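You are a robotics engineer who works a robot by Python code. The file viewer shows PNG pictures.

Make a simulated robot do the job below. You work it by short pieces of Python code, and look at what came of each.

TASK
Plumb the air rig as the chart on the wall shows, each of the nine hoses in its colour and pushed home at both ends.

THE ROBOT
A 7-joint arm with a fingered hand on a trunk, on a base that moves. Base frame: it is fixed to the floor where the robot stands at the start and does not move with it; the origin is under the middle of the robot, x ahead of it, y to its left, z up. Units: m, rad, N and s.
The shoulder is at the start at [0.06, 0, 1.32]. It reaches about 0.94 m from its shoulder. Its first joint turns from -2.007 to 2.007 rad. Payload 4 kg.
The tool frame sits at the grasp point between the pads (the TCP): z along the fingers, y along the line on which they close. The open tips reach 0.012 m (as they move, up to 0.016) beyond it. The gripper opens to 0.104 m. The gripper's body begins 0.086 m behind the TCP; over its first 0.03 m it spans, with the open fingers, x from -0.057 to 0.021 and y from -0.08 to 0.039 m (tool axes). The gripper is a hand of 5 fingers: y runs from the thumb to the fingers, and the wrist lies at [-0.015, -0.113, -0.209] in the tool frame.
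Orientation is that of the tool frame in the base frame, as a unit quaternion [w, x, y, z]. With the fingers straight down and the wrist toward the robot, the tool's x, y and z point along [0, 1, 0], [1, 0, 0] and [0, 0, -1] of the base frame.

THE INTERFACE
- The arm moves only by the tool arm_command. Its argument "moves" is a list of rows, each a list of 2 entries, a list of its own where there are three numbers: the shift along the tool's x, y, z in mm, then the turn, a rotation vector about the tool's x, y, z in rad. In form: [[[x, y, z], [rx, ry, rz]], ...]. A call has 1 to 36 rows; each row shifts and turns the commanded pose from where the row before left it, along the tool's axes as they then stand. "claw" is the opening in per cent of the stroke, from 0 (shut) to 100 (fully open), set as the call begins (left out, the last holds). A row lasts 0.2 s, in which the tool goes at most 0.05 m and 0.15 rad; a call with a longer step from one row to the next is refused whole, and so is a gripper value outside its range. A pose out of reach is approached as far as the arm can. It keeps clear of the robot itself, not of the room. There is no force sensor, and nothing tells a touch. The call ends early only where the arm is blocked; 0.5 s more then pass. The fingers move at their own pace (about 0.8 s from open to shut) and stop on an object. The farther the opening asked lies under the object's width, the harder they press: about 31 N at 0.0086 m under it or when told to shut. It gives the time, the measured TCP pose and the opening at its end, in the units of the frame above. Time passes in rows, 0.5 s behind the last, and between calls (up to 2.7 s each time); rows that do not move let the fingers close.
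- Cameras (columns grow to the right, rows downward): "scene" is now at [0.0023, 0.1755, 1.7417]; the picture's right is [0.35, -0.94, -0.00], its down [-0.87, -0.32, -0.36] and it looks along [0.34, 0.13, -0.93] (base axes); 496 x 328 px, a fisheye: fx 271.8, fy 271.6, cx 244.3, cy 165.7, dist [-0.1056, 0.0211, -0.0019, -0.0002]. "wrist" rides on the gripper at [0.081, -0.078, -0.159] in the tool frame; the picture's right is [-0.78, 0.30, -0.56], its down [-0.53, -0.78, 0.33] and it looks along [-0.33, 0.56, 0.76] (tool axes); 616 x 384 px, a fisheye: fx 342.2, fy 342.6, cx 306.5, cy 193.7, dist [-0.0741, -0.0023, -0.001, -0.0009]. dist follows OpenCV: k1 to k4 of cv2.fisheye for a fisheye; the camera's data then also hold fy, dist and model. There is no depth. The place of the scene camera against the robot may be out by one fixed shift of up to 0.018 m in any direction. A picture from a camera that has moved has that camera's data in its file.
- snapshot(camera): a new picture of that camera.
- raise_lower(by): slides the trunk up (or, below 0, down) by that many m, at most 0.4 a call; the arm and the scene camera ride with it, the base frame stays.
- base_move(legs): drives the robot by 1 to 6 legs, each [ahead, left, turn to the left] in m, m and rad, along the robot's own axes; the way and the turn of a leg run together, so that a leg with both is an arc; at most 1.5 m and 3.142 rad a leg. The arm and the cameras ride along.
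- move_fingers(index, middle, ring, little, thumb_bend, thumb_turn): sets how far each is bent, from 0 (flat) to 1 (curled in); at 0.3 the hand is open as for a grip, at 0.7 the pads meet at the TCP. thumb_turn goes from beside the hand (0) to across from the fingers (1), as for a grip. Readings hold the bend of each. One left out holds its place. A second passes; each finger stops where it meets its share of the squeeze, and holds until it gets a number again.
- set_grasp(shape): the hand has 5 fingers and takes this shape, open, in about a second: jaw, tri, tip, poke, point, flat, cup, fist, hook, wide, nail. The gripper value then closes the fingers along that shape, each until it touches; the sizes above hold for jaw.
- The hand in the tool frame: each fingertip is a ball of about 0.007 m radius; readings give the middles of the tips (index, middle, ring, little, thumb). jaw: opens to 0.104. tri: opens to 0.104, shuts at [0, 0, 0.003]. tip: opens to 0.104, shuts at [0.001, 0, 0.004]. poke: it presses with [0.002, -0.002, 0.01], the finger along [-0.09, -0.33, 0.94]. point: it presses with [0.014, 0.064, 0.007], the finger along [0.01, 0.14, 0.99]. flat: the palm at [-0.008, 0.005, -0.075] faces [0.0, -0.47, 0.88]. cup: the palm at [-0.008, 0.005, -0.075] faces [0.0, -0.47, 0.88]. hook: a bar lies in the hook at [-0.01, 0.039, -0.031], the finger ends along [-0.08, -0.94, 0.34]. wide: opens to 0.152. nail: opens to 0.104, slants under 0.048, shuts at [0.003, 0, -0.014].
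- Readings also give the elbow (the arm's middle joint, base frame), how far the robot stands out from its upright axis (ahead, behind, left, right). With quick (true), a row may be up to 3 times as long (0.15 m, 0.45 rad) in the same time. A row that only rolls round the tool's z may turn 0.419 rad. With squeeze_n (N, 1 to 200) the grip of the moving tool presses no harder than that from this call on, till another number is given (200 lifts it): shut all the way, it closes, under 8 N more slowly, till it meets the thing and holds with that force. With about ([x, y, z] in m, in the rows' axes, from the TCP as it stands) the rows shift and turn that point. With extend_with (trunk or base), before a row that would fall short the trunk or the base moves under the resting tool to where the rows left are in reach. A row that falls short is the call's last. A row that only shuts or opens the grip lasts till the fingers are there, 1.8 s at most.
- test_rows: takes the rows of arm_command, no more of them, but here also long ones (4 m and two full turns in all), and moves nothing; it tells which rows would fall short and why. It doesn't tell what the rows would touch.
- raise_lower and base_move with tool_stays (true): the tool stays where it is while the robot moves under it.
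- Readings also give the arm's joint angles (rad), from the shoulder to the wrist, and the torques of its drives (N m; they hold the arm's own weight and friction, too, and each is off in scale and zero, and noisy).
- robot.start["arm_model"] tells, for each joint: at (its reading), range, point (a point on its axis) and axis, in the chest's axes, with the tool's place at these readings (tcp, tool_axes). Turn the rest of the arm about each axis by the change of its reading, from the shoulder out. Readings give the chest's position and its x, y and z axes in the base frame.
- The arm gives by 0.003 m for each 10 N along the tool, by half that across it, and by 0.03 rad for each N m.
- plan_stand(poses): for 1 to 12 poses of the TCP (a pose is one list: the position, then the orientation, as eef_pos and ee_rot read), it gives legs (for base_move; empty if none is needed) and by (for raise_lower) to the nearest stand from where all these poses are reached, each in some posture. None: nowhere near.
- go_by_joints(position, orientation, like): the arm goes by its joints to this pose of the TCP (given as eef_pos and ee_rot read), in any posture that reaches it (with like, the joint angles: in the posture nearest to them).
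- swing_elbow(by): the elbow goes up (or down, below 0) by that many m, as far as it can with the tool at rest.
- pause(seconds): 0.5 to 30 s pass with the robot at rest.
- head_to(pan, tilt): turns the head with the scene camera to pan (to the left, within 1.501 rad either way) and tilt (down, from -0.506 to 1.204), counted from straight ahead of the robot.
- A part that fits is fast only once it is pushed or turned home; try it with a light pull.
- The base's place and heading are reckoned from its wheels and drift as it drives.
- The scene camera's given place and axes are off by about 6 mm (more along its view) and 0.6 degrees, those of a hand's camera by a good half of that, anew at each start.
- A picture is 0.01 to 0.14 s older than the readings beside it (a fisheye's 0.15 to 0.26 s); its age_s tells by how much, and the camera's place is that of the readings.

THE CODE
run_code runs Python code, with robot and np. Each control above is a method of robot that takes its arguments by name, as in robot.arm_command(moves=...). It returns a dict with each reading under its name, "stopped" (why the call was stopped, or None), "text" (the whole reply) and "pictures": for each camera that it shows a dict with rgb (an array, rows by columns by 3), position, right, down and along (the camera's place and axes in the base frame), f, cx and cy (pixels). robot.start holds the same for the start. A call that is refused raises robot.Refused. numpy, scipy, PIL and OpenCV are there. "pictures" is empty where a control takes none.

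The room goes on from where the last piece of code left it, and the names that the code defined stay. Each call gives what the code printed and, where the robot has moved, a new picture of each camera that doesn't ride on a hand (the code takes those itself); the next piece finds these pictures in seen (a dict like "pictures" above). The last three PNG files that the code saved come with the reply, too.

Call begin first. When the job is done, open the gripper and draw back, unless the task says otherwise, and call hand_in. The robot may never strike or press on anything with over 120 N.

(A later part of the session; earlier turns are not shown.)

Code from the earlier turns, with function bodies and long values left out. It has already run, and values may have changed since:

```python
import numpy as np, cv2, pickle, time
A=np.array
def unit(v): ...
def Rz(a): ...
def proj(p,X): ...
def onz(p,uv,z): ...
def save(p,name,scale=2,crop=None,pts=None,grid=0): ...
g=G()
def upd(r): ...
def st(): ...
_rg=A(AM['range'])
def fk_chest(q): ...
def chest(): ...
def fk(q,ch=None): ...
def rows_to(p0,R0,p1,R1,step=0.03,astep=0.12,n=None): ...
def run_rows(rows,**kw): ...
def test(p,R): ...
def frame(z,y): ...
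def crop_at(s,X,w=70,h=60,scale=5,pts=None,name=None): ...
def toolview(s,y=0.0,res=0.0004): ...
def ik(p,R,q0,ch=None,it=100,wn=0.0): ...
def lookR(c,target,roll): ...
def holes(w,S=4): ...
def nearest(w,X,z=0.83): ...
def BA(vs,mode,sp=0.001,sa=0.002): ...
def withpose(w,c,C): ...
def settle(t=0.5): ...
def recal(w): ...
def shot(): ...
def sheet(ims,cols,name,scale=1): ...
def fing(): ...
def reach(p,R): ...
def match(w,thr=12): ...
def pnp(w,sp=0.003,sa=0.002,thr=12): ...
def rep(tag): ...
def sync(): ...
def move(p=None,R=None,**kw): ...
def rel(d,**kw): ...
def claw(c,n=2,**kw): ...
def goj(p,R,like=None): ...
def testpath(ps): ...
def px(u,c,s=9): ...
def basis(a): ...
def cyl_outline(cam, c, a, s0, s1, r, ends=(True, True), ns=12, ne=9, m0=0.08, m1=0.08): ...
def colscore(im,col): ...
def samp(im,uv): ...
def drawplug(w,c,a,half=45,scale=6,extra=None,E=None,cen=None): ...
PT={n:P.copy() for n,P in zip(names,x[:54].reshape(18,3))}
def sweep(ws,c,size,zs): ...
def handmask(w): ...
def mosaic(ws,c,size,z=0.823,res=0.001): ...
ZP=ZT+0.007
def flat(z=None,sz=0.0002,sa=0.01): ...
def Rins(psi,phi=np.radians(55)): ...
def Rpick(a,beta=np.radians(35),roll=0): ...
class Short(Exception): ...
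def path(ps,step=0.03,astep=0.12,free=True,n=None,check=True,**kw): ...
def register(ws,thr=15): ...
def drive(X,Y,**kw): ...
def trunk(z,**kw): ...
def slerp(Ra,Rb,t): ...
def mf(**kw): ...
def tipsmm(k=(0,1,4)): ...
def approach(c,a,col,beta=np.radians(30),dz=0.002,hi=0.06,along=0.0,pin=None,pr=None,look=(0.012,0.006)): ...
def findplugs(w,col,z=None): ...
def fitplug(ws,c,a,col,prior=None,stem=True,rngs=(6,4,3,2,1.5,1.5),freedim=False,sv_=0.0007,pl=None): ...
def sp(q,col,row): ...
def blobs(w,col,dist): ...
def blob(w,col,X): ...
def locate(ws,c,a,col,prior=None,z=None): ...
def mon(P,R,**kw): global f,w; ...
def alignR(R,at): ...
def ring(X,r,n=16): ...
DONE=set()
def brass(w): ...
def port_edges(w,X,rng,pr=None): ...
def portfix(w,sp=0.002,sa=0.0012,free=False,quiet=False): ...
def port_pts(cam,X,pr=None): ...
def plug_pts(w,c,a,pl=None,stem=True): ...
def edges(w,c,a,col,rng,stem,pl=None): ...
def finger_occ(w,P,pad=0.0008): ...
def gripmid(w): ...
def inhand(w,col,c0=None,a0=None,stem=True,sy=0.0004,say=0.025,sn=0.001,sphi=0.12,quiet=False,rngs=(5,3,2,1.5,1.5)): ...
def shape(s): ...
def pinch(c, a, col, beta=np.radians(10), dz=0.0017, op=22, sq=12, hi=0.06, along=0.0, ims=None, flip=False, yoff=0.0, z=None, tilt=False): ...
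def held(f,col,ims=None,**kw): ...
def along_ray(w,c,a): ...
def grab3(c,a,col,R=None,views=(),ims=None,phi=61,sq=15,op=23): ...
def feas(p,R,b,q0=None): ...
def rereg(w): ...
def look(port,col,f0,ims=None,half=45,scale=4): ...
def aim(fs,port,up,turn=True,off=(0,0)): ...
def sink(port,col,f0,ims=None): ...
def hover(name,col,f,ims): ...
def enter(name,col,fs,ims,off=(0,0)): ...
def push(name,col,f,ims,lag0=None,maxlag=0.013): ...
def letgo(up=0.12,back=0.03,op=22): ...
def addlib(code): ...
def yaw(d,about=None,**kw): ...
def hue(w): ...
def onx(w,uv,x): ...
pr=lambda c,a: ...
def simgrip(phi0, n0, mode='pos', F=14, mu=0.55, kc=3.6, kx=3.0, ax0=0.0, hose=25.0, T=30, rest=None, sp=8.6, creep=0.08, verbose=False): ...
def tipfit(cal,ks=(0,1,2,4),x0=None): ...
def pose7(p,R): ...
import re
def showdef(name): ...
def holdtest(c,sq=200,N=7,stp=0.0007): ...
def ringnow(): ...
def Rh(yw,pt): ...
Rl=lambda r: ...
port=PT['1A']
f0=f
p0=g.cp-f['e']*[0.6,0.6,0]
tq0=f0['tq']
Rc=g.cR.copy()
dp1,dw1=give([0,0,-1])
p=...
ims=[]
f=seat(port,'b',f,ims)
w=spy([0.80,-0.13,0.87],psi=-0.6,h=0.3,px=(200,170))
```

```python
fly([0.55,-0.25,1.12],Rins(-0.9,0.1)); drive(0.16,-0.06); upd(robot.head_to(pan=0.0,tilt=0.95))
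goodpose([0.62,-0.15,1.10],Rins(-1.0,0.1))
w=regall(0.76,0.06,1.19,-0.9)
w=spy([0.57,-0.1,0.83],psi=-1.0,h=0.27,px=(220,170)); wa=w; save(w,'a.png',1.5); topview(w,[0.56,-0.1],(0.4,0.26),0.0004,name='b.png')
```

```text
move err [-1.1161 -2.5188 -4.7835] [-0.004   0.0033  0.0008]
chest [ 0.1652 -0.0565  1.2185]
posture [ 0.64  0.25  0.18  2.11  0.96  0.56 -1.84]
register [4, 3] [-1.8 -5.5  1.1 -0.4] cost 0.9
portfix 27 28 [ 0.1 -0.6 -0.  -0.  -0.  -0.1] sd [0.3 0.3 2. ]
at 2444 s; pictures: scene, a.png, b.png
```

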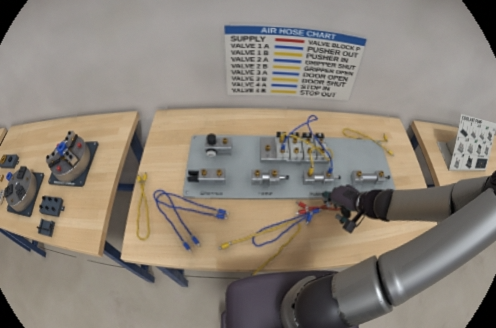

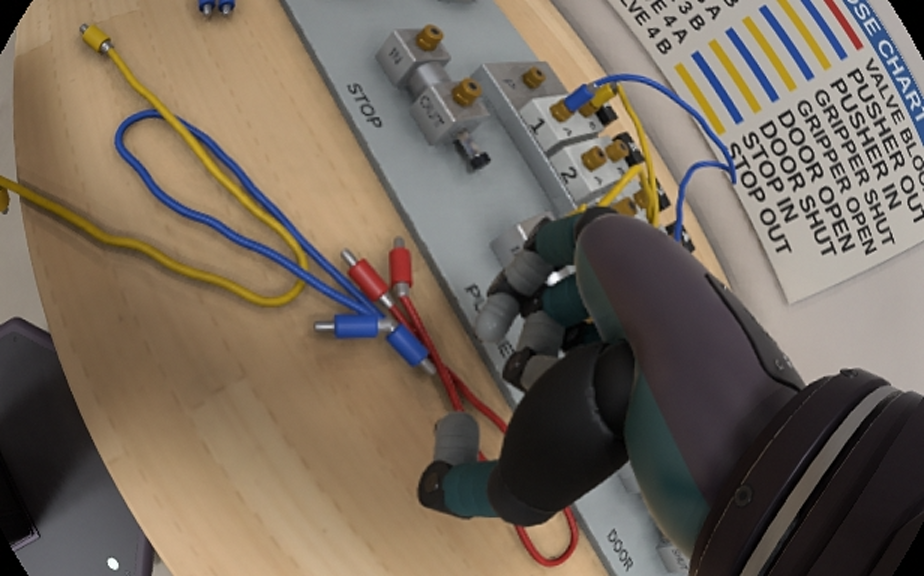

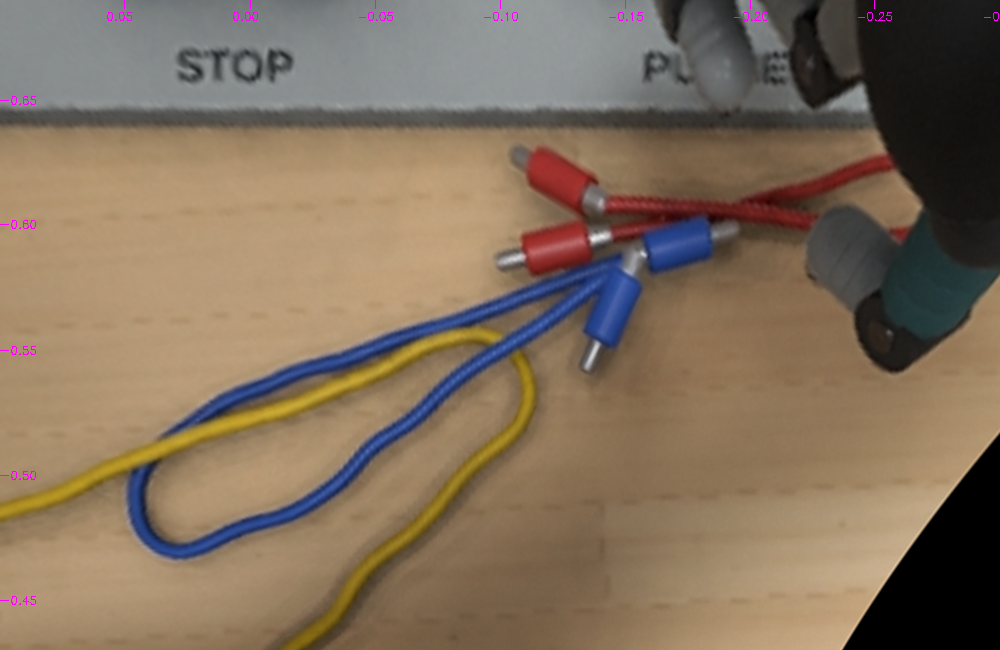

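```python
addlib('''
def npinch(hp,d,beta=10,op=16,touch=True,hi=0.05,zmin=None,R=None,good=False,to=1.6):
    hp=A(hp,float); R=Rpick(unit(A(d,float)*[1,1,0]),np.radians(beta)) if R is None else R; p=hp-R@PNAIL
    if good: fly(A([g.cp[0],g.cp[1],max(g.cp[2],zmin or 0)]),g.cR); goodpose(p+[0,0,max(0.1,(zmin or 0)-p[2])],R)
    fly(p+[0,0,hi],R,None if good else zmin); shape('nail'); claw(op,3); mf(middle=1,ring=1,little=1)
    if touch: move(p+[0,0,0.008],R,step=0.015); g.wpre=shot(); touchdown(0.014)
    else: move(p+[0,0,0.008],R,step=0.015); move(p,R,step=0.004,free=False,check=False); g.wpre=shot()
    claw(to,3,squeeze_n=200); T=A(g.last['fingertips']); print('npinch gap %.1f'%((T[0][1]-T[4][1])*1000),tipsmm()); return R

def letgo(op=22,up=0.06):
    claw(op,3); move(g.cp-g.cR[:,2]*0.025+[0,0,0.01],None,step=0.012,check=False); rel([0,0,up],check=False)

def look_top(c,size=(0.4,0.26),psi=-1.0,h=0.27,res=0.0004,name='b.png',z=None,px=(220,170)):
    global wa
    wa=spy([c[0],c[1],0.83],psi=psi,h=h,px=px); topview(wa,c[:2],size,res,name=name,z=z); return wa
''')
R=npinch([0.593,-0.29,ZP],[0.05,1,0],beta=5,good=True)
ws=[g.wpre]; rel([0,0,0.07],step=0.015,check=False); ws.append(shot())
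ringto([([0.53,-0.31,0.90],Rz(0.3)@R),([0.50,-0.33,0.85],Rz(0.4)@R),([0.505,-0.35,0.835],Rz(0.4)@R)]); ws.append(shot()); letgo()
sheet(ws,3,'a.png'); look_top([0.52,-0.25])
```

```text
posture [ 1.34  0.98  0.64  2.01 -0.58 -0.09 -0.36]
touch after 11 mm, F -3.6, z 0.8133
npinch gap 18.1 [[4.7, 3.0, -13.9], [-8.4, -3.3, -47.2], [2.5, -15.1, -15.3]]
at 2472 s; pictures: scene, a.png, b.png
```

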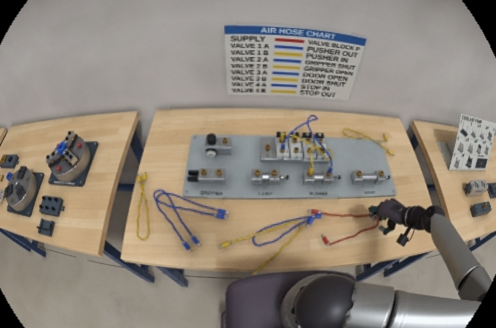

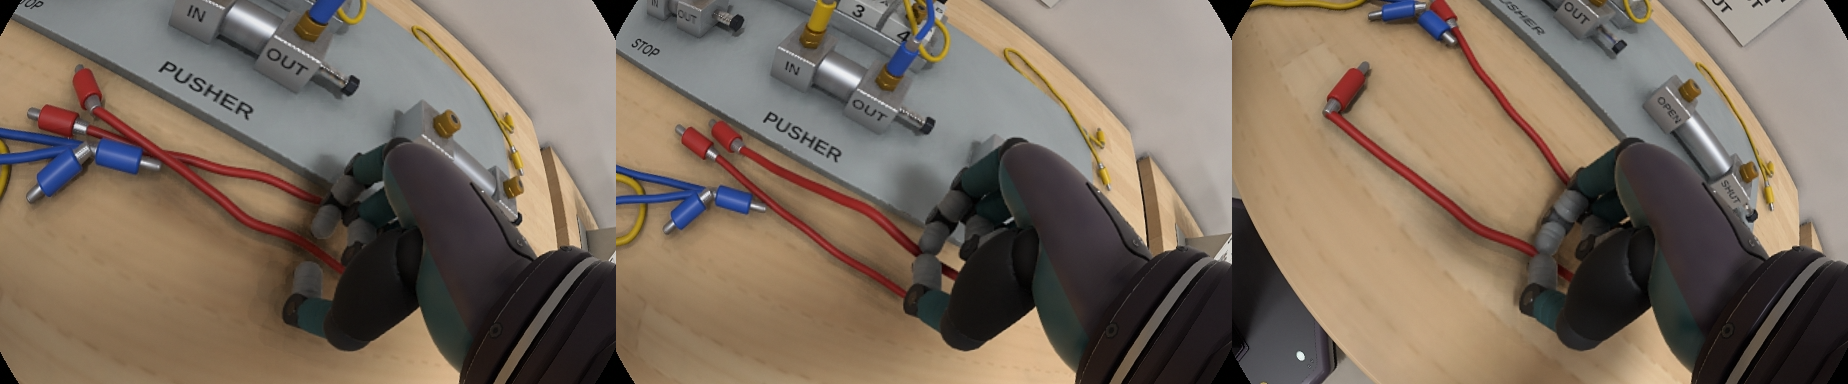

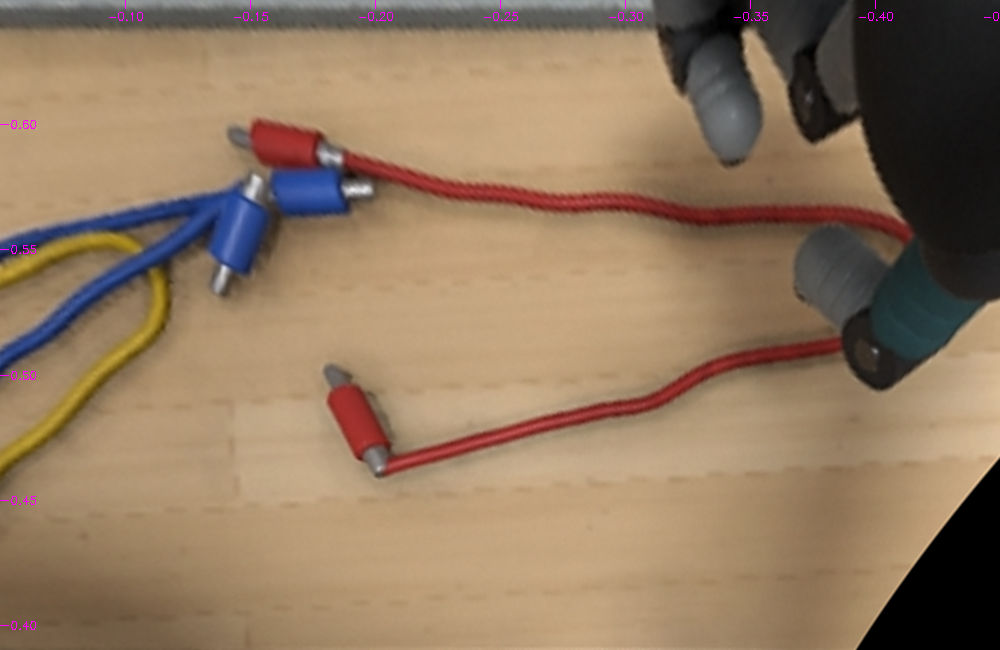

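```python
addlib('''
def findhang(col,ims,guess=None):
    # first fit of the hanging plug: try a few joint positions
    w=shot(); best=None; cs=csmap(w,col)
    cands=[PNAIL+A([L*np.cos(t),y,L*np.sin(t)]) for L in (0.012,0.018,0.025) for t in (0.0,0.5,1.0) for y in (-0.005,0.001,0.007)]
    def sc(top):
        T=w['tp']+w['tR']@top; P=A([T-[0,0,s] for s in (0.011,0.016,0.021,0.026,0.031)]); return samp(cs,proj(w,P)[None]).mean()
    cands=sorted(cands,key=lambda t:-sc(t))[:4]
    for top in cands:
        T=w['tp']+w['tR']@top; c=T-[0,0,0.021]; r=unit(c-w['position'])
        f=fitplug([w],c,[0,0,-1.],col,lambda cc,a:np.r_[a[:2]/0.06,((cc-a*0.021-T)@r)/0.01],rngs=(9,6,4,3,2,1.5)); f['s']=f['n']-0.3*f['cost']
        if best is None or f['s']>best['s']: best=f
    top=w['tR'].T@(best['c']-best['a']*0.021-w['tp']); return hang(col,top,ims,sa=0.05)

def linkinfo(f,b=0.004):
    T=A(g.last['fingertips']); v=f['top']+unit(f['top']-CP)*b-(T[0]+T[4])/2; print('link',(v*1000).round(1),'len %.1f'%(np.linalg.norm(v)*1000),'angle %.0f'%np.degrees(np.arctan2(v[2],v[0]))); return v
''')
ims=[]; d=unit(A([-0.24,0.97,0])); hp=A([0.463,-0.201,ZP])-d*0.016
R=npinch(hp,d,beta=25,good=True); ws=[g.wpre,shot()]
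rel([0,0,0.075],step=0.012,check=False); ws.append(shot())
pin=g.cp+g.cR@PNAIL; psi0=np.arctan2(-g.cR[0,1],g.cR[1,1]); print(psi0)
ringto([(pin+[0,0,0.03],Rins(psi0,np.radians(25)))],astep=0.12); settle(1.5); ws.append(shot())
sheet([w['rgb'][120:360,150:450] for w in ws],4,'b.png',1.5)
f=findhang('r',ims); v=linkinfo(f); sheet(ims,4,'a.png')
```

```text
posture [ 0.51  1.02 -0.59  2.12 -1.61 -1.26  0.74]
touch after 8 mm, F -2.2, z 0.8142
npinch gap 20.0 [[4.1, 4.6, -12.8], [-9.6, -3.9, -47.2], [3.1, -15.4, -15.4]]
-1.3296898223961517
move err [-1.4541  2.4183 -3.9274] [-0.0005  0.1535  0.0012]
2497 top [ 15.5  -6.9 -14.1] dep 180.8 a [0.03 0.03] fit 57 0.18 tip [ 0.4578 -0.2041  0.8803]
link [10.6 -1.4  3.3] len 11.1 angle 17
at 2497 s; pictures: scene, b.png, a.png
```

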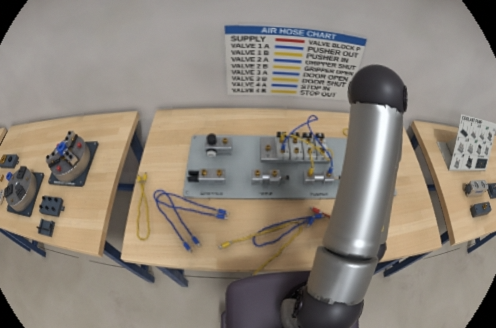

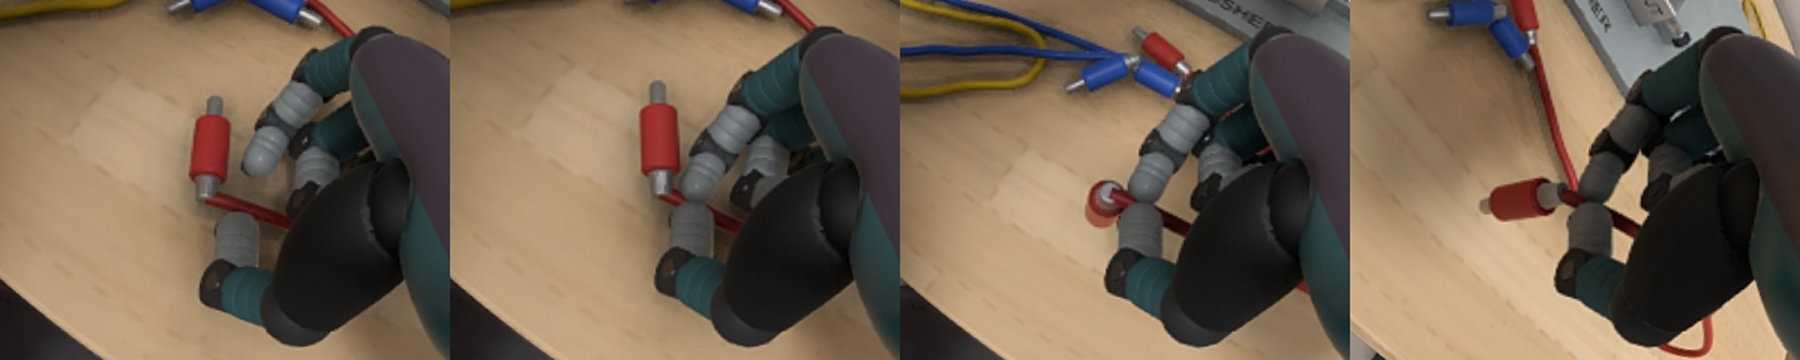

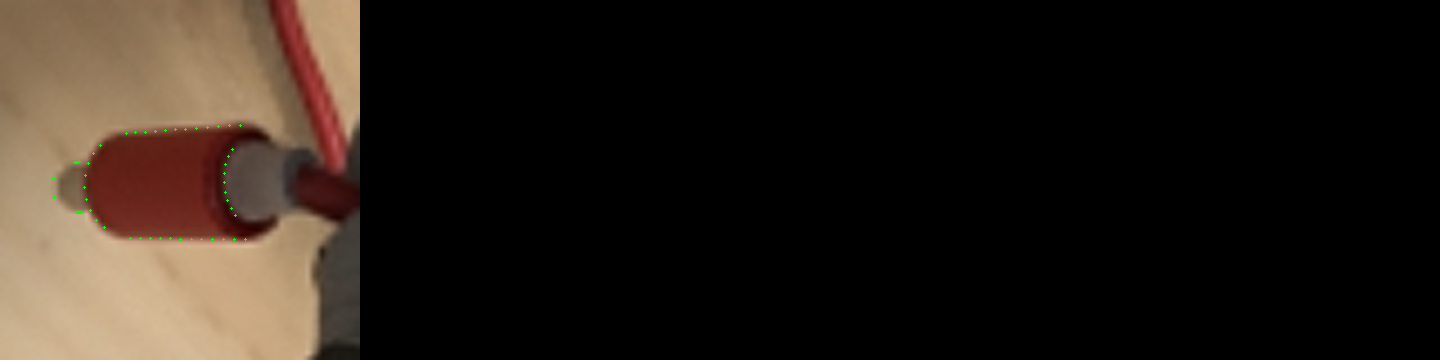

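```python
sync(); st(); print(g.last['text'][:100]); print(tipsmm(), _rg.round(2).tolist())
for psi in (-1.6,-1.2,-0.8,-0.4,0,0.5):
    R=Rins(psi,np.radians(48)); p1,_=hangpose('SUP',f,R,0.02)
    print(psi,testpath([(g.cp+[0.03,0,0.08],None),(A([0.68,-0.02,1.06]),Rins(psi,np.radians(35))),(p1+[0,0,0.06],R),(p1-[0,0,0.045],R)]))
```

```text
t 2496.8 p [ 0.4678 -0.222   0.9174] x [-0.228  0.933 -0.279] y [0.971 0.238 0.001] z [ 0.067 -0.271 -0.96 ] open 0.0 
 q [ 0.239  0.934 -0.572  2.517 -0.728 -1.14  -0.148] tq [0.29, -13.12, -1.92, 0.81, 0.24, -0.85, 0.0] elbow [ 0.4947 -0.129   1.4293]
t: 2496.8
eef_pos: [0.5164, 0.066, 0.9175]
ee_rot: [0.131, 0.368, 0.919, -0.052]
opening: 0.0
shape:
[[4.1, 3.8, -12.8], [-7.5, -1.8, -59.4], [2.8, -11.6, -15.4]] [[-1.95, 1.95], [-0.31, 2.71], [-2.57, 2.57], [0.03, 2.65], [-2.86, 2.86], [-2.01, 2.01], [-3.0, 3.0]]
-1.6 (True, 'every row is in reach')
-1.2 (True, 'every row is in reach')
-0.8 (True, 'every row is in reach')
-0.4 (True, 'every row is in reach')
0 (True, 'every row is in reach')
0.5 (True, 'every row is in reach')
at 2498 s; pictures: scene
```

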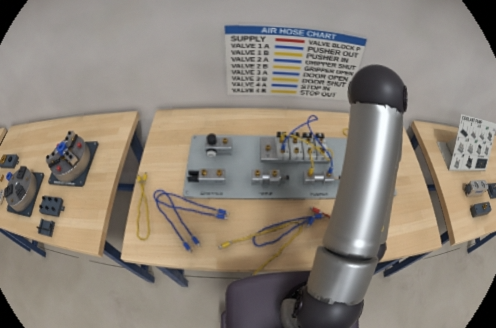

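```python
ims=[]; R=Rins(-1.0,np.radians(50)); p1,_=hangpose('SUP',f,R,0.02)
ps=[(g.cp+[0.03,0.02,0.1],None),(A([0.55,0.03,1.05]),Rins(-1.2,np.radians(25))),(A([0.68,0.11,1.05]),Rins(-1.1,np.radians(40))),(p1+[0,0,0.04],R),(p1,R)]
print(testpath(ps)); path(ps[:3],step=0.025,check=False); f=hang('r',f['top'],ims,sa=0.1); ws=[f['w']]; print(g.last['joint torques'])
path(ps[3:],step=0.015,check=False); settle(2); f=hang('r',f['top'],ims,fix=True,port=PT['SUP']); print(f['w']['nfix'],g.last['joint torques']); linkinfo(f)
sheet(ims,5,'a.png'); sheet(ws+[f['w']],2,'b.png',1.4)
```

```text
(True, 'every row is in reach')
2504 top [ 15.4  -7.3 -14.8] dep 180.1 a [ 0.01 -0.02] fit 57 0.14 tip [0.6627 0.1263 1.0048]
[0.19, -13.93, -6.48, -3.64, 0.01, -1.07, 0.03]
2511 top [ 15.   -6.5 -14.3] dep 181.0 a [ 0.06 -0.01] fit 57 0.13 tip [ 3.4 -0.2 18.3]
21 [0.32, -20.79, -8.09, -1.89, -0.02, -1.07, 0.03]
link [10.  -0.9  3.1] len 10.5 angle 17
at 2512 s; pictures: scene, a.png, b.png
```

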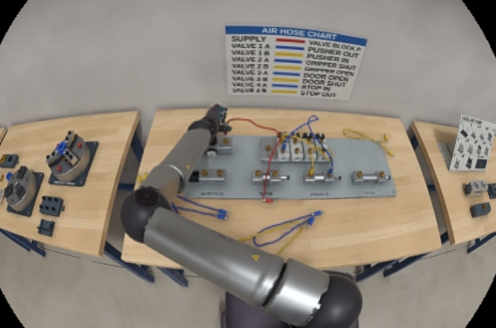

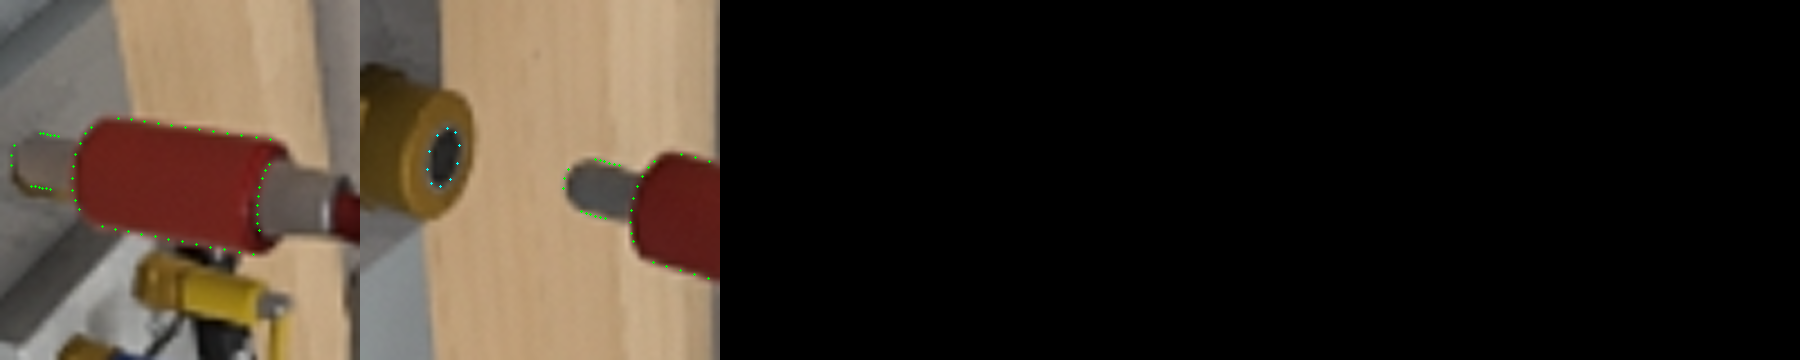

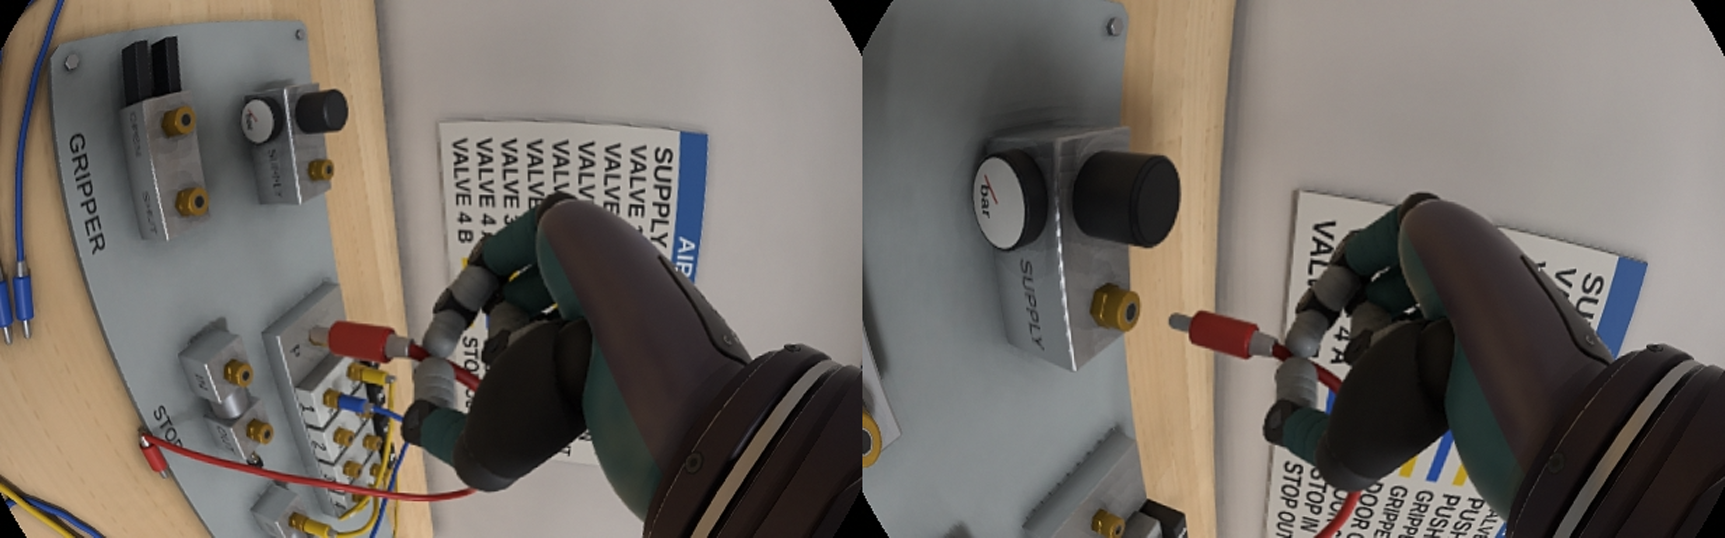

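```python
addlib('''
def pushhose(name,col,f,ims,tq0=None,Fmax=17,n=10,release=True):
    port=PT[name]; tq0=g.tq0 if tq0 is None else tq0; f=seat(port,col,f,ims); p=g.cp.copy(); Rc=g.cR.copy(); dp1,dw1=give([0,0,-1]); y=unit(Rc[:,1]*[1,1,0]); h=np.cross(y,[0,0,1.]); ok=0; F=force(tq0)
    for k in range(n):
        p=p+f['a']*[1,1,0]*0.028+(dp1*(3 if F[2]>-13 else 1.5)-[0,0,0.0008] if k or F[2]>-5 else 0)
        path([(p,None)]+[(p+0.0012*(h*i+y*j),None) for i,j in ((1,0),(0,1),(-1,0),(0,-1),(0,0))],free=False,check=False,step=0.004); f=seat(port,col,f); F=force(tq0); print('   F',F.round(1),tipsmm((0,4)))
        if f['gap']<0.0028 and f['n']>18: ok+=1
        if (ok and F[2]<-10) or ok>=3 or F[2]<-Fmax or np.linalg.norm(f['a'][:2])>0.2: break
    ims.append(drawplug(f['w'],f['c'],f['a'],45,4,cen=port+[0,0,0.018]))
    move(p+dp1*F[2]*0.75+[0,0,0.001],None,free=False,check=False,step=0.004)
    if ok and release:
        claw(30,3); move(g.cp-g.cR[:,2]*0.04+[0,0,0.012],None,step=0.012,check=False); f=seat(port,col,f,ims)
        if f['gap']<0.003: DONE.add(name)
    print(name,'HOME' if name in DONE else 'NOT home'); return f
''')
src=open('lib.py').read(); code=list(re.finditer(r'^def enter4\(.*?(?=^\S)',src+'\nX',flags=re.S|re.M))[-1].group(0)
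addlib(code.replace("f0=f; p0=","f0=f; g.tq0=f['tq']; p0=").replace("b=0.0015","b=0.0045"))
ims=[]; f=enter4('SUP','r',f,ims,b=0.004); f=pushhose('SUP','r',f,ims)
sheet(ims,5,'a.png')
```

```text
2517 top [ 15.2  -6.6 -14.7] dep 180.6 a [ 0.03 -0.03] fit 56 0.13 tip [-1.1  0.   5.7]
2520 top [ 15.2  -6.6 -14.7] dep 180.5 a [ 0.03 -0.02] fit 56 0.16 tip [-3.   1.4  5.1]
2522 top [ 15.1  -6.5 -14.5] dep 180.8 a [ 0.03 -0.02] fit 57 0.15 tip [-1.8  1.8  4.6]
2524 top [ 15.1  -6.6 -14.6] dep 180.7 a [ 0.03 -0.02] fit 57 0.14 tip [-2.1  2.   4.7]
2526 top [ 15.1  -6.6 -14.6] dep 180.7 a [ 0.03 -0.02] fit 57 0.14 tip [-2.1  1.8  4.7]
2527 top [ 15.1  -6.5 -14.6] dep 180.7 a [ 0.03 -0.02] fit 57 0.14 tip [-2.1  1.9  4.8]
2529 top [ 15.1  -6.5 -14.5] dep 180.8 a [ 0.03 -0.02] fit 57 0.14 tip [-2.   1.8  4.6]
  try 0 b 4.0 db 3.9 [-0.1  0.7  3. ]
   ex 2.0 up(on axis) 0.5 tip [-2.   0.8  1.6] a [ 0.03 -0.07] F [-0.4 -0.5 -2.7]
   ex 4.5 up(on axis) 0.6 tip [-1.9  0.7  1.6] a [ 0.02 -0.08] F [ 0.2 -0.3 -4.7]
miss; tip beyond the hole by 3.2
2535 top [ 14.9  -5.9 -14.3] dep 181.3 a [ 0.02 -0.02] fit 57 0.16 tip [-1.2  1.7  6. ]
2538 top [ 14.9  -6.  -14.4] dep 181.2 a [ 0.02 -0.01] fit 57 0.17 tip [-4.   2.4  6. ]
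  try 1 b 7.0 db 6.7 [ 0.2 -0.4  3. ]
   ex 2.0 up(on axis) -0.4 tip [-3.9  1.5  1.7] a [ 0.04 -0.03] F [-0.4 -0.1  0.3]
   ex 4.5 up(on axis) -2.2 tip [-4.   2.6  0.2] a [ 0.03 -0.02] F [-0.8 -0.3 -0.9]
   ex 7.0 up(on axis) -3.0 tip [-3.4  2.1 -1.1] a [ 0.04 -0.05] F [-0.6 -0.3 -2.5]
   ex 9.5 up(on axis) -4.1 tip [-3.9  2.5 -1.8] a [ 0.05 -0.05] F [-0.5 -0.4 -4. ]
   ex 12.0 up(on axis) -6.1 tip [-4.   2.4 -3.8] a [ 0.07 -0.07] F [-0.3 -0.7 -4.9]
IN SUP
2545 gap 4.8 scan 4.8 dz 1.2 a [ 0.02 -0.04] fit 42 17 grip-c [ 0.5 -2.7 28. ] tq -18.32
2547 gap 4.3 scan 4.2 dz 1.2 a [ 0.01 -0.02] fit 41 19 grip-c [ 0.5 -2.8 28.5] tq -18.65
   F [-0.2 -0.3 -4. ] [[5.7, 2.0, -12.9], [2.9, -10.7, -14.6]]
2549 gap 4.2 scan 4.2 dz 1.0 a [ 0.02 -0.  ] fit 42 18 grip-c [ 0.7 -3.5 27.7] tq -17.12
   F [ 0.1 -0.3 -7.8] [[5.5, 2.4, -12.6], [2.9, -10.7, -14.6]]
2551 gap 3.4 scan 3.6 dz 1.2 a [0.03 0.01] fit 42 19 grip-c [ 0.7 -3.9 27.5] tq -16.26
   F [-0.6 -0.3 -9.3] [[5.5, 2.4, -12.6], [2.9, -10.7, -14.6]]
2553 gap 0.5 scan 0.4 dz 2.6 a [0.03 0.04] fit 41 14 grip-c [ 1.4 -4.9 27.6] tq -17.61
   F [-0.2 -0.5 -5.8] [[5.5, 2.4, -12.6], [2.9, -10.7, -14.6]]
2555 gap -0.1 scan 0.2 dz 2.6 a [0.   0.02] fit 41 15 grip-c [ 1.2 -3.6 27.9] tq -15.93
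   F [-0.1 -0.3 -9.7] [[5.5, 2.7, -14.0], [2.9, -10.7, -14.6]]
2556 gap -0.1 scan 0.2 dz 2.6 a [-0.02  0.03] fit 41 14 grip-c [ 1.  -3.6 28.2] tq -13.89
   F [ -4.   -0.6 -13.6] [[4.6, 3.0, -13.8], [2.9, -10.7, -14.6]]
2561 gap -0.6 scan 0.2 dz 2.4 a [-0.06  0.03] fit 40 21 grip-c [-10.4  23.7  66.1] tq -20.07
SUP HOME
at 2561 s; pictures: scene, a.png
```

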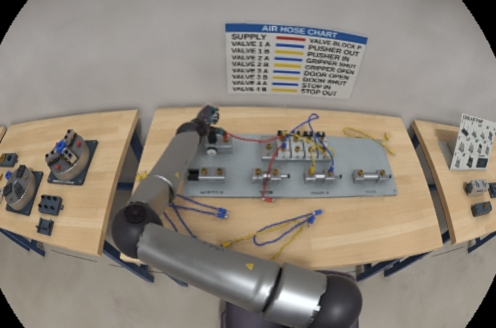

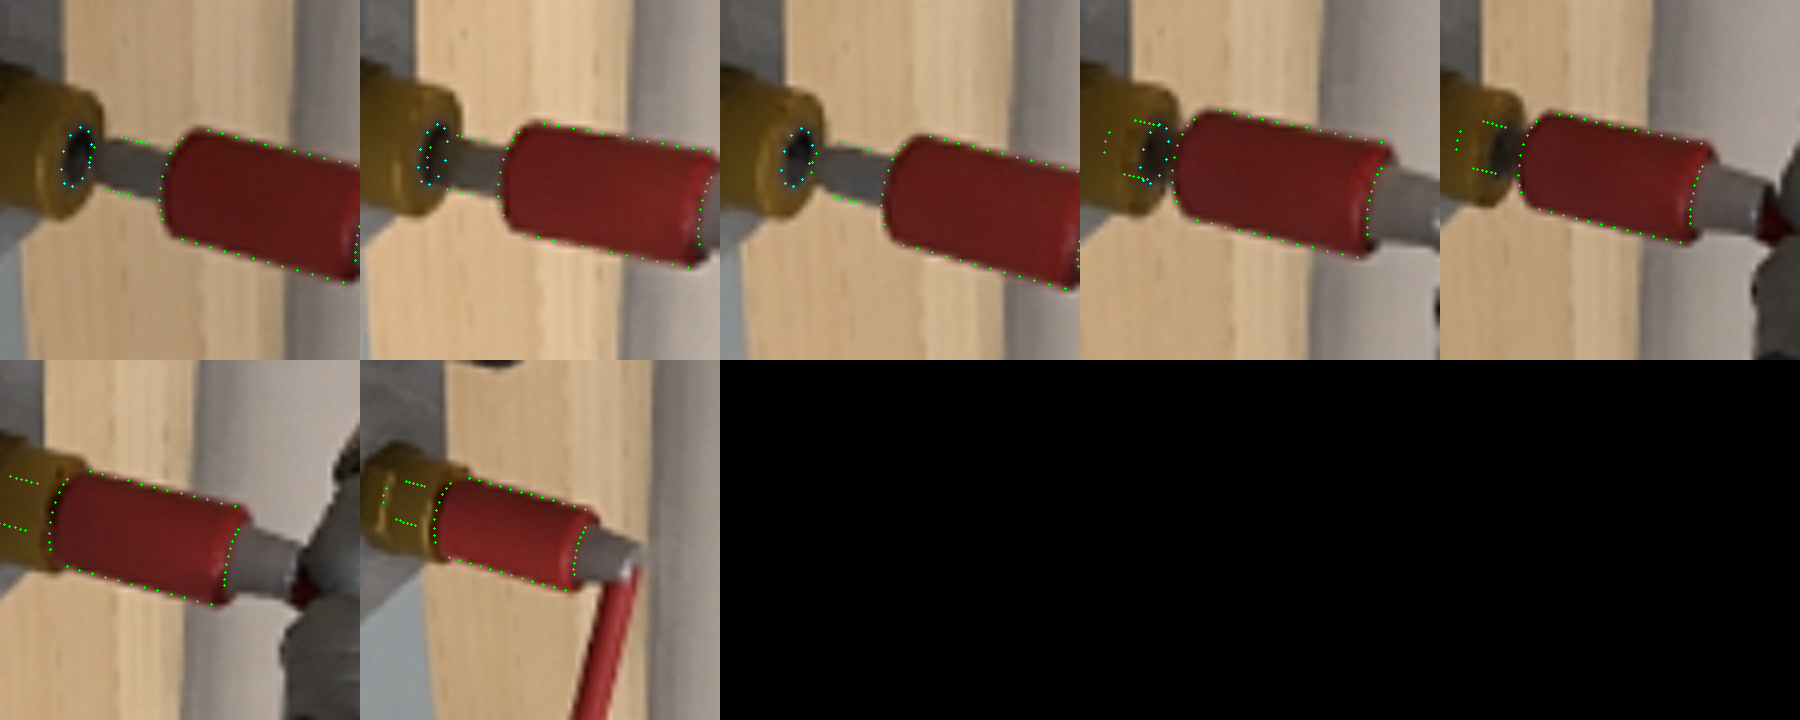

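```python
src=open('lib.py').read(); code=list(re.finditer(r'^def enter4\(.*?(?=^\S)',src+'\nX',flags=re.S|re.M))[-1].group(0)
addlib(code.replace("b=0.0045","b=0.0063"))
rel([-0.02,0.0,0.07]); goodpose([0.68,-0.05,1.10],Rins(-0.8,0.1))
w=spy([0.73,0.0,0.86],psi=-0.6,h=0.27,px=(220,170)); wa=w; save(w,'b.png',1.6)
vs=views2([0.66,-0.04,0.85],psis=(0.3,-0.6),phi=15,h=0.1); sheet(vs,2,'a.png',1.4)
```

```text
posture [ 0.96  0.52  0.98  1.96  0.05  0.39 -1.  ]
at 2575 s; pictures: scene, b.png, a.png
```

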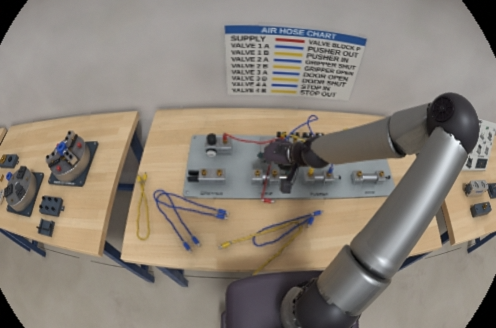

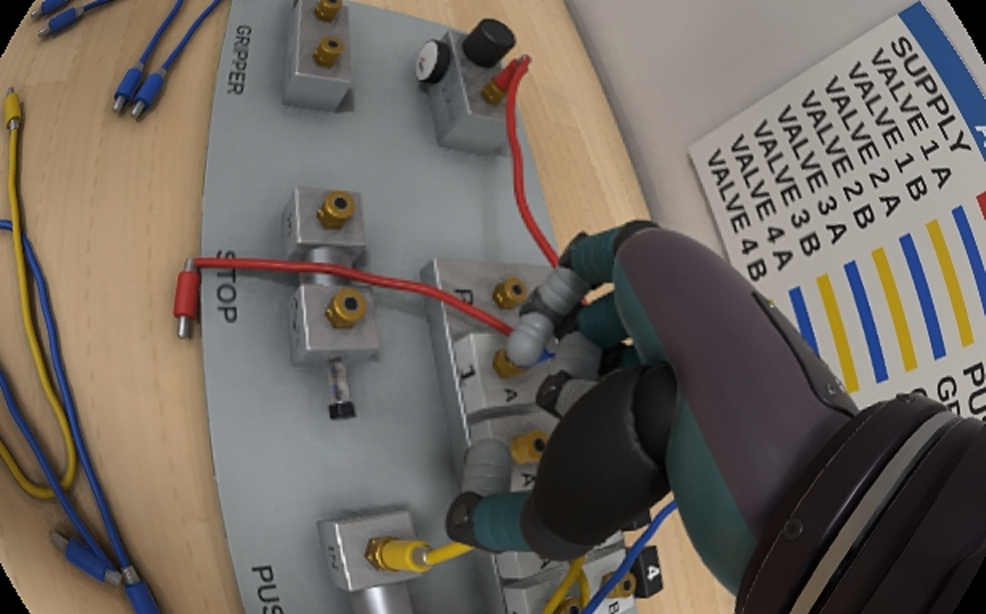

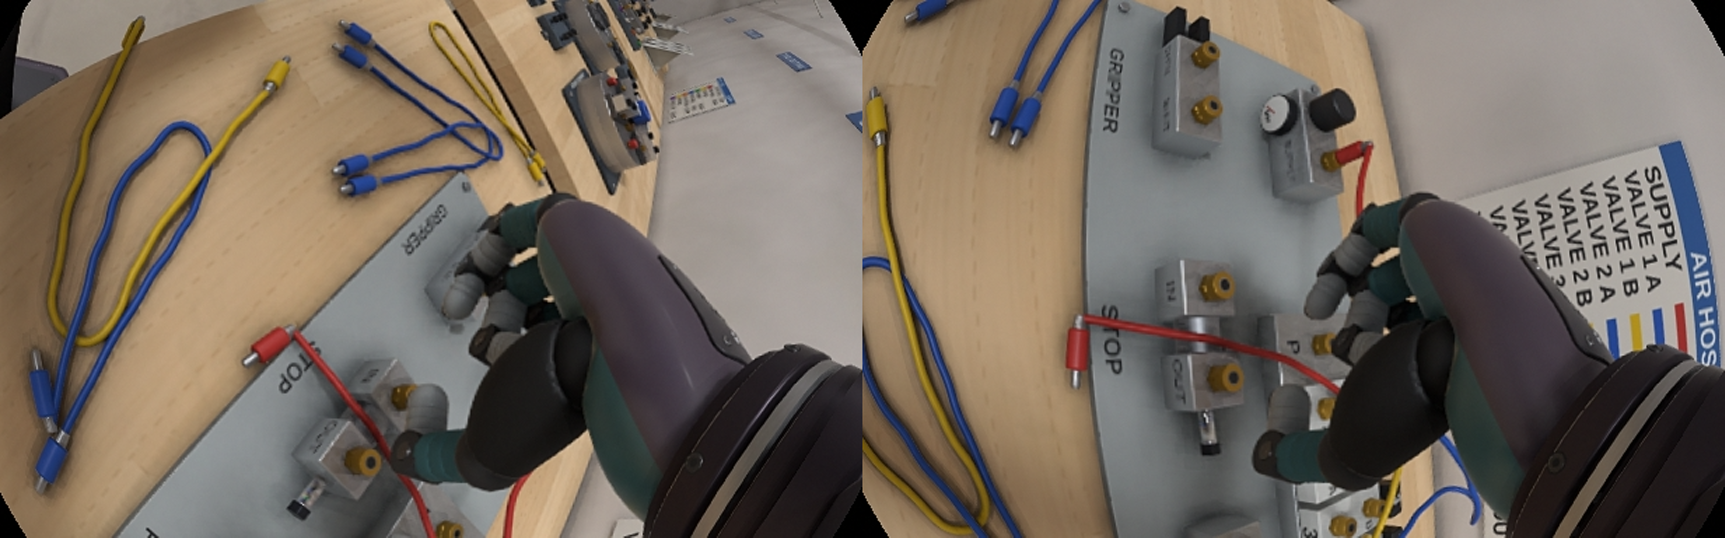

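```python
addlib('''
def grab3(vs,c,a,col,beta=25,L=0.016,zfloor=None,name=None,yh=None,zmin=None,op=16,dry=False):
    ff=fit2(vs,c,a,col,name=name); H=hosetrace(vs,ff['c']+ff['a']*0.002,ff['a'],col,n=5); print(H[:4].round(3).tolist())
    d=unit(H[0]-H[3]); hp=H[0]-d*(L+0.002); yh=np.cross([0,0,-1.],d) if yh is None else yh; R=Rgrab(d,yh,90-beta)
    zf=(0.8303 if hp[0]>0.625 and hp[0]<0.95 and -0.55<hp[1]<0.31 else ZT) if zfloor is None else zfloor; touch=hp[2]<zf+0.0095
    if touch: hp[2]=zf+0.007; R=Rpick(unit(d*[1,1,0]),np.radians(beta))
    print('pinch at',hp,'dir',d.round(2),'touch',touch)
    if dry: return hp,d,R,touch
    return npinch(hp,d,R=R,touch=touch,good=True,zmin=zmin,op=op)

def raise_hang(col,ims,dz=0.07,phi=25,dxy=(0,0),psi=None):
    rel([0,0,0.02],step=0.01,check=False); pin=g.cp+g.cR@PNAIL; psi=np.arctan2(-g.cR[0,1],g.cR[1,1]) if psi is None else psi
    ringto([(pin+[dxy[0]/2,dxy[1]/2,dz*0.7],g.cR),(pin+[dxy[0],dxy[1],dz],Rins(psi,np.radians(phi)))],astep=0.12); 
    if np.linalg.norm(Rot.from_matrix(g.cR.T@g.R).as_rotvec())>0.02: sync()
    settle(1.2); f=findhang(col,ims); linkinfo(f); print('psi %.2f'%psi,tipsmm((0,4))); return f
''')
ims=[]; c=onz(vs[1],A([1077-862,350.])/1.4,0.835)
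R=grab3(vs,c,[0,-0.9,-0.4],'r'); ws=[g.wpre,shot()]
f=raise_hang('r',ims,dz=0.1); ws.append(f['w']); sheet(ws,3,'b.png'); sheet(ims,4,'a.png')
```

```text
[0.1, 0.1] plug [ 0.6338 -0.0022  0.8315] [-0.101 -0.976 -0.191] droop 11 heading -96 94 109 0.32
[[0.636, 0.018, 0.835], [0.648, 0.015, 0.836], [0.659, 0.014, 0.841], [0.669, 0.011, 0.846]]
pinch at [0.6527 0.0146 0.8408] dir [-0.93  0.2  -0.3 ] touch False
posture [ 0.73  1.17  0.87  1.72 -0.24  0.61 -1.33]
npinch gap 12.3 [[4.0, 2.4, -12.1], [-8.4, -2.4, -53.0], [2.3, -9.9, -14.1]]
2594 top [ 13.3   1.5 -14.8] dep 184.7 a [ 0.01 -0.01] fit 8 0.16 tip [0.6438 0.018  0.9072]
Traceback (most recent call last):
  File "code247", line 19, in <module>
    f=raise_hang('r',ims,dz=0.1); ws.append(f['w']); sheet(ws,3,'b.png'); sheet(ims,4,'a.png')
Short: hanging plug fit lost [[3.2, 2.8, -13.6], [-8.3, -2.3, -55.4], [0.9, -4.6, -16.0]]
at 2594 s; pictures: scene, b.png
```

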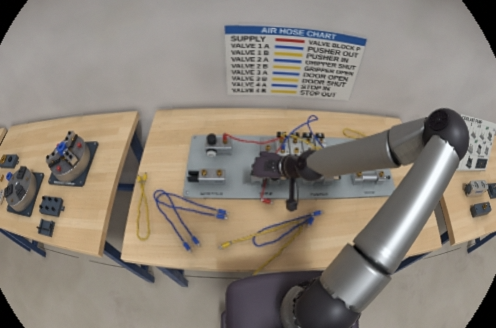

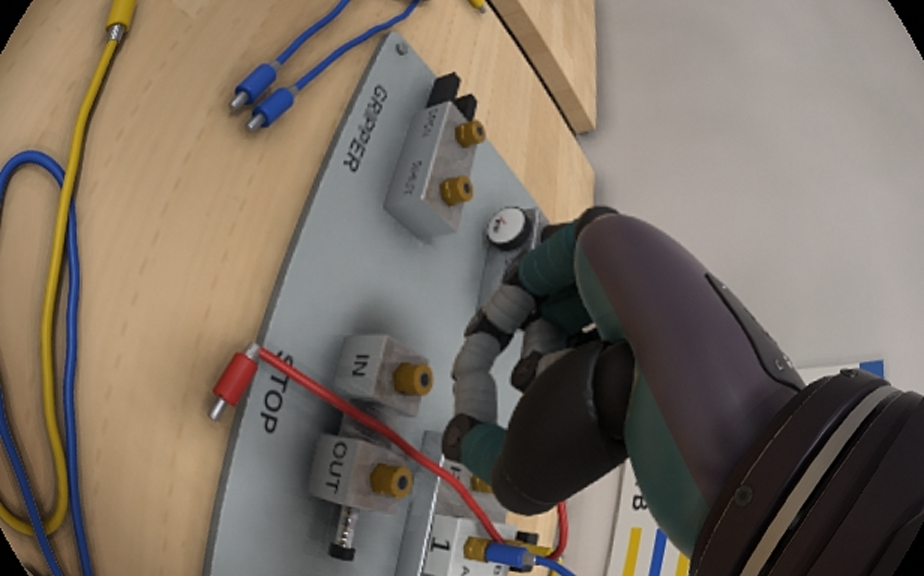

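```python
claw(18,3)
def mark(w,P,col=(0,255,0)):
    im=w['rgb'].copy()
    for u in proj(w,A(P)): cv2.circle(im,(int(round(u[0])),int(round(u[1]))),1,col,-1)
    return im
Hh=A([[0.636,0.018,0.835],[0.648,0.015,0.836],[0.659,0.014,0.841],[0.669,0.011,0.846]])
sheet([mark(w,Hh)[170:330,200:420] for w in ws[:2]],2,'a.png',3.5); print([w['tp']+w['tR']@PNAIL for w in ws[:2]])
```

```text
[array([0.6524, 0.0164, 0.8461]), array([0.652 , 0.0167, 0.8463])]
at 2597 s; pictures: scene, a.png
```

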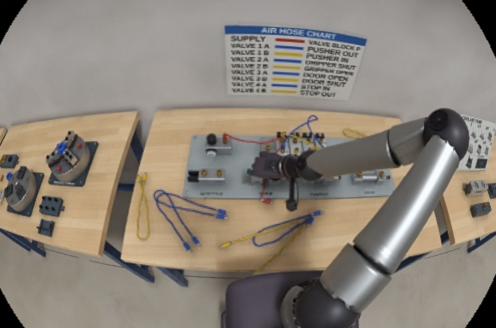

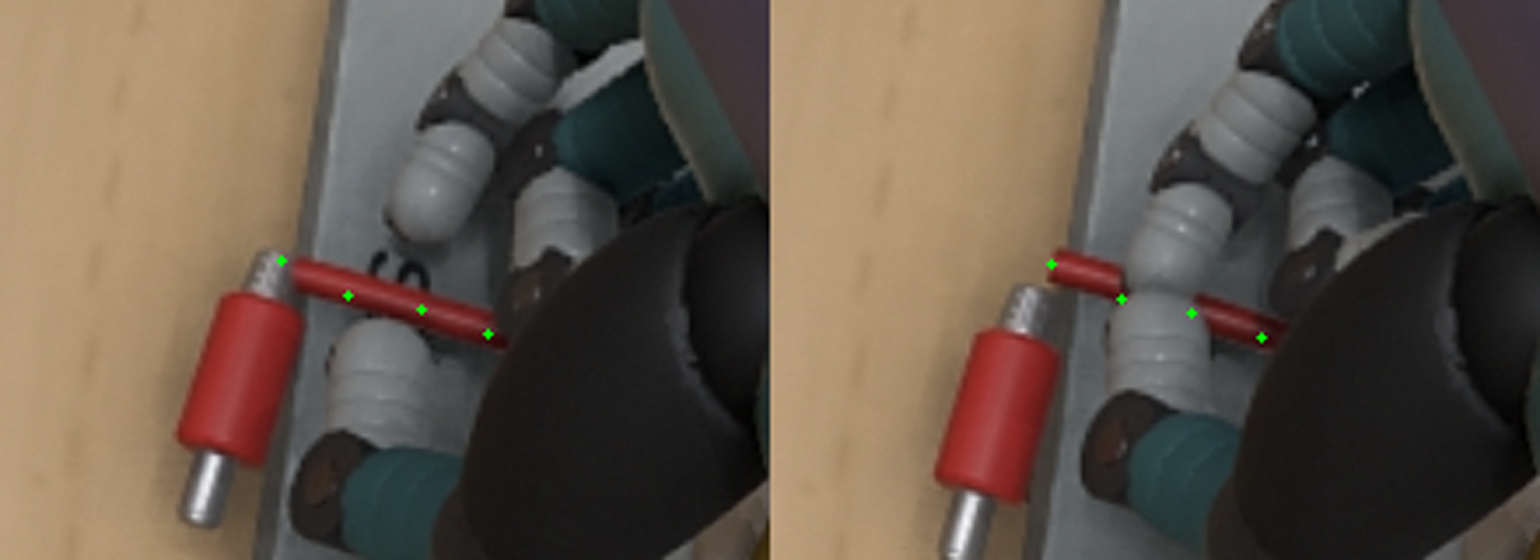

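```python
ims=[]; d=unit(A([-0.93,0.2,0])); hp=A([0.650,0.0152,0.8373])
R=npinch(hp,d,beta=-7); ws=[g.wpre,shot()]; print(g.p+g.R@PNAIL)
sheet([mark(w,Hh)[170:330,200:420] for w in ws[:2]],2,'c.png',3)
f=raise_hang('r',ims,dz=0.1,phi=35); save(f['w'],'b.png',1.4); sheet(ims,4,'a.png')
```

```text
touch after 10 mm, F -3.4, z 0.8229
npinch gap 17.0 [[4.3, 4.7, -15.5], [-9.4, -3.8, -49.9], [3.4, -12.3, -16.9]]
[0.6526 0.0148 0.8372]
2616 top [ 20.5 -10.4 -18. ] dep 174.3 a [ 0.02 -0.05] fit 57 0.13 tip [0.6356 0.0059 0.9021]
link [15.7 -4.6 -0.1] len 16.3 angle -0
psi -0.21 [[4.1, 3.8, -14.4], [2.6, -12.2, -14.6]]
at 2617 s; pictures: scene, c.png, b.png, a.png
```

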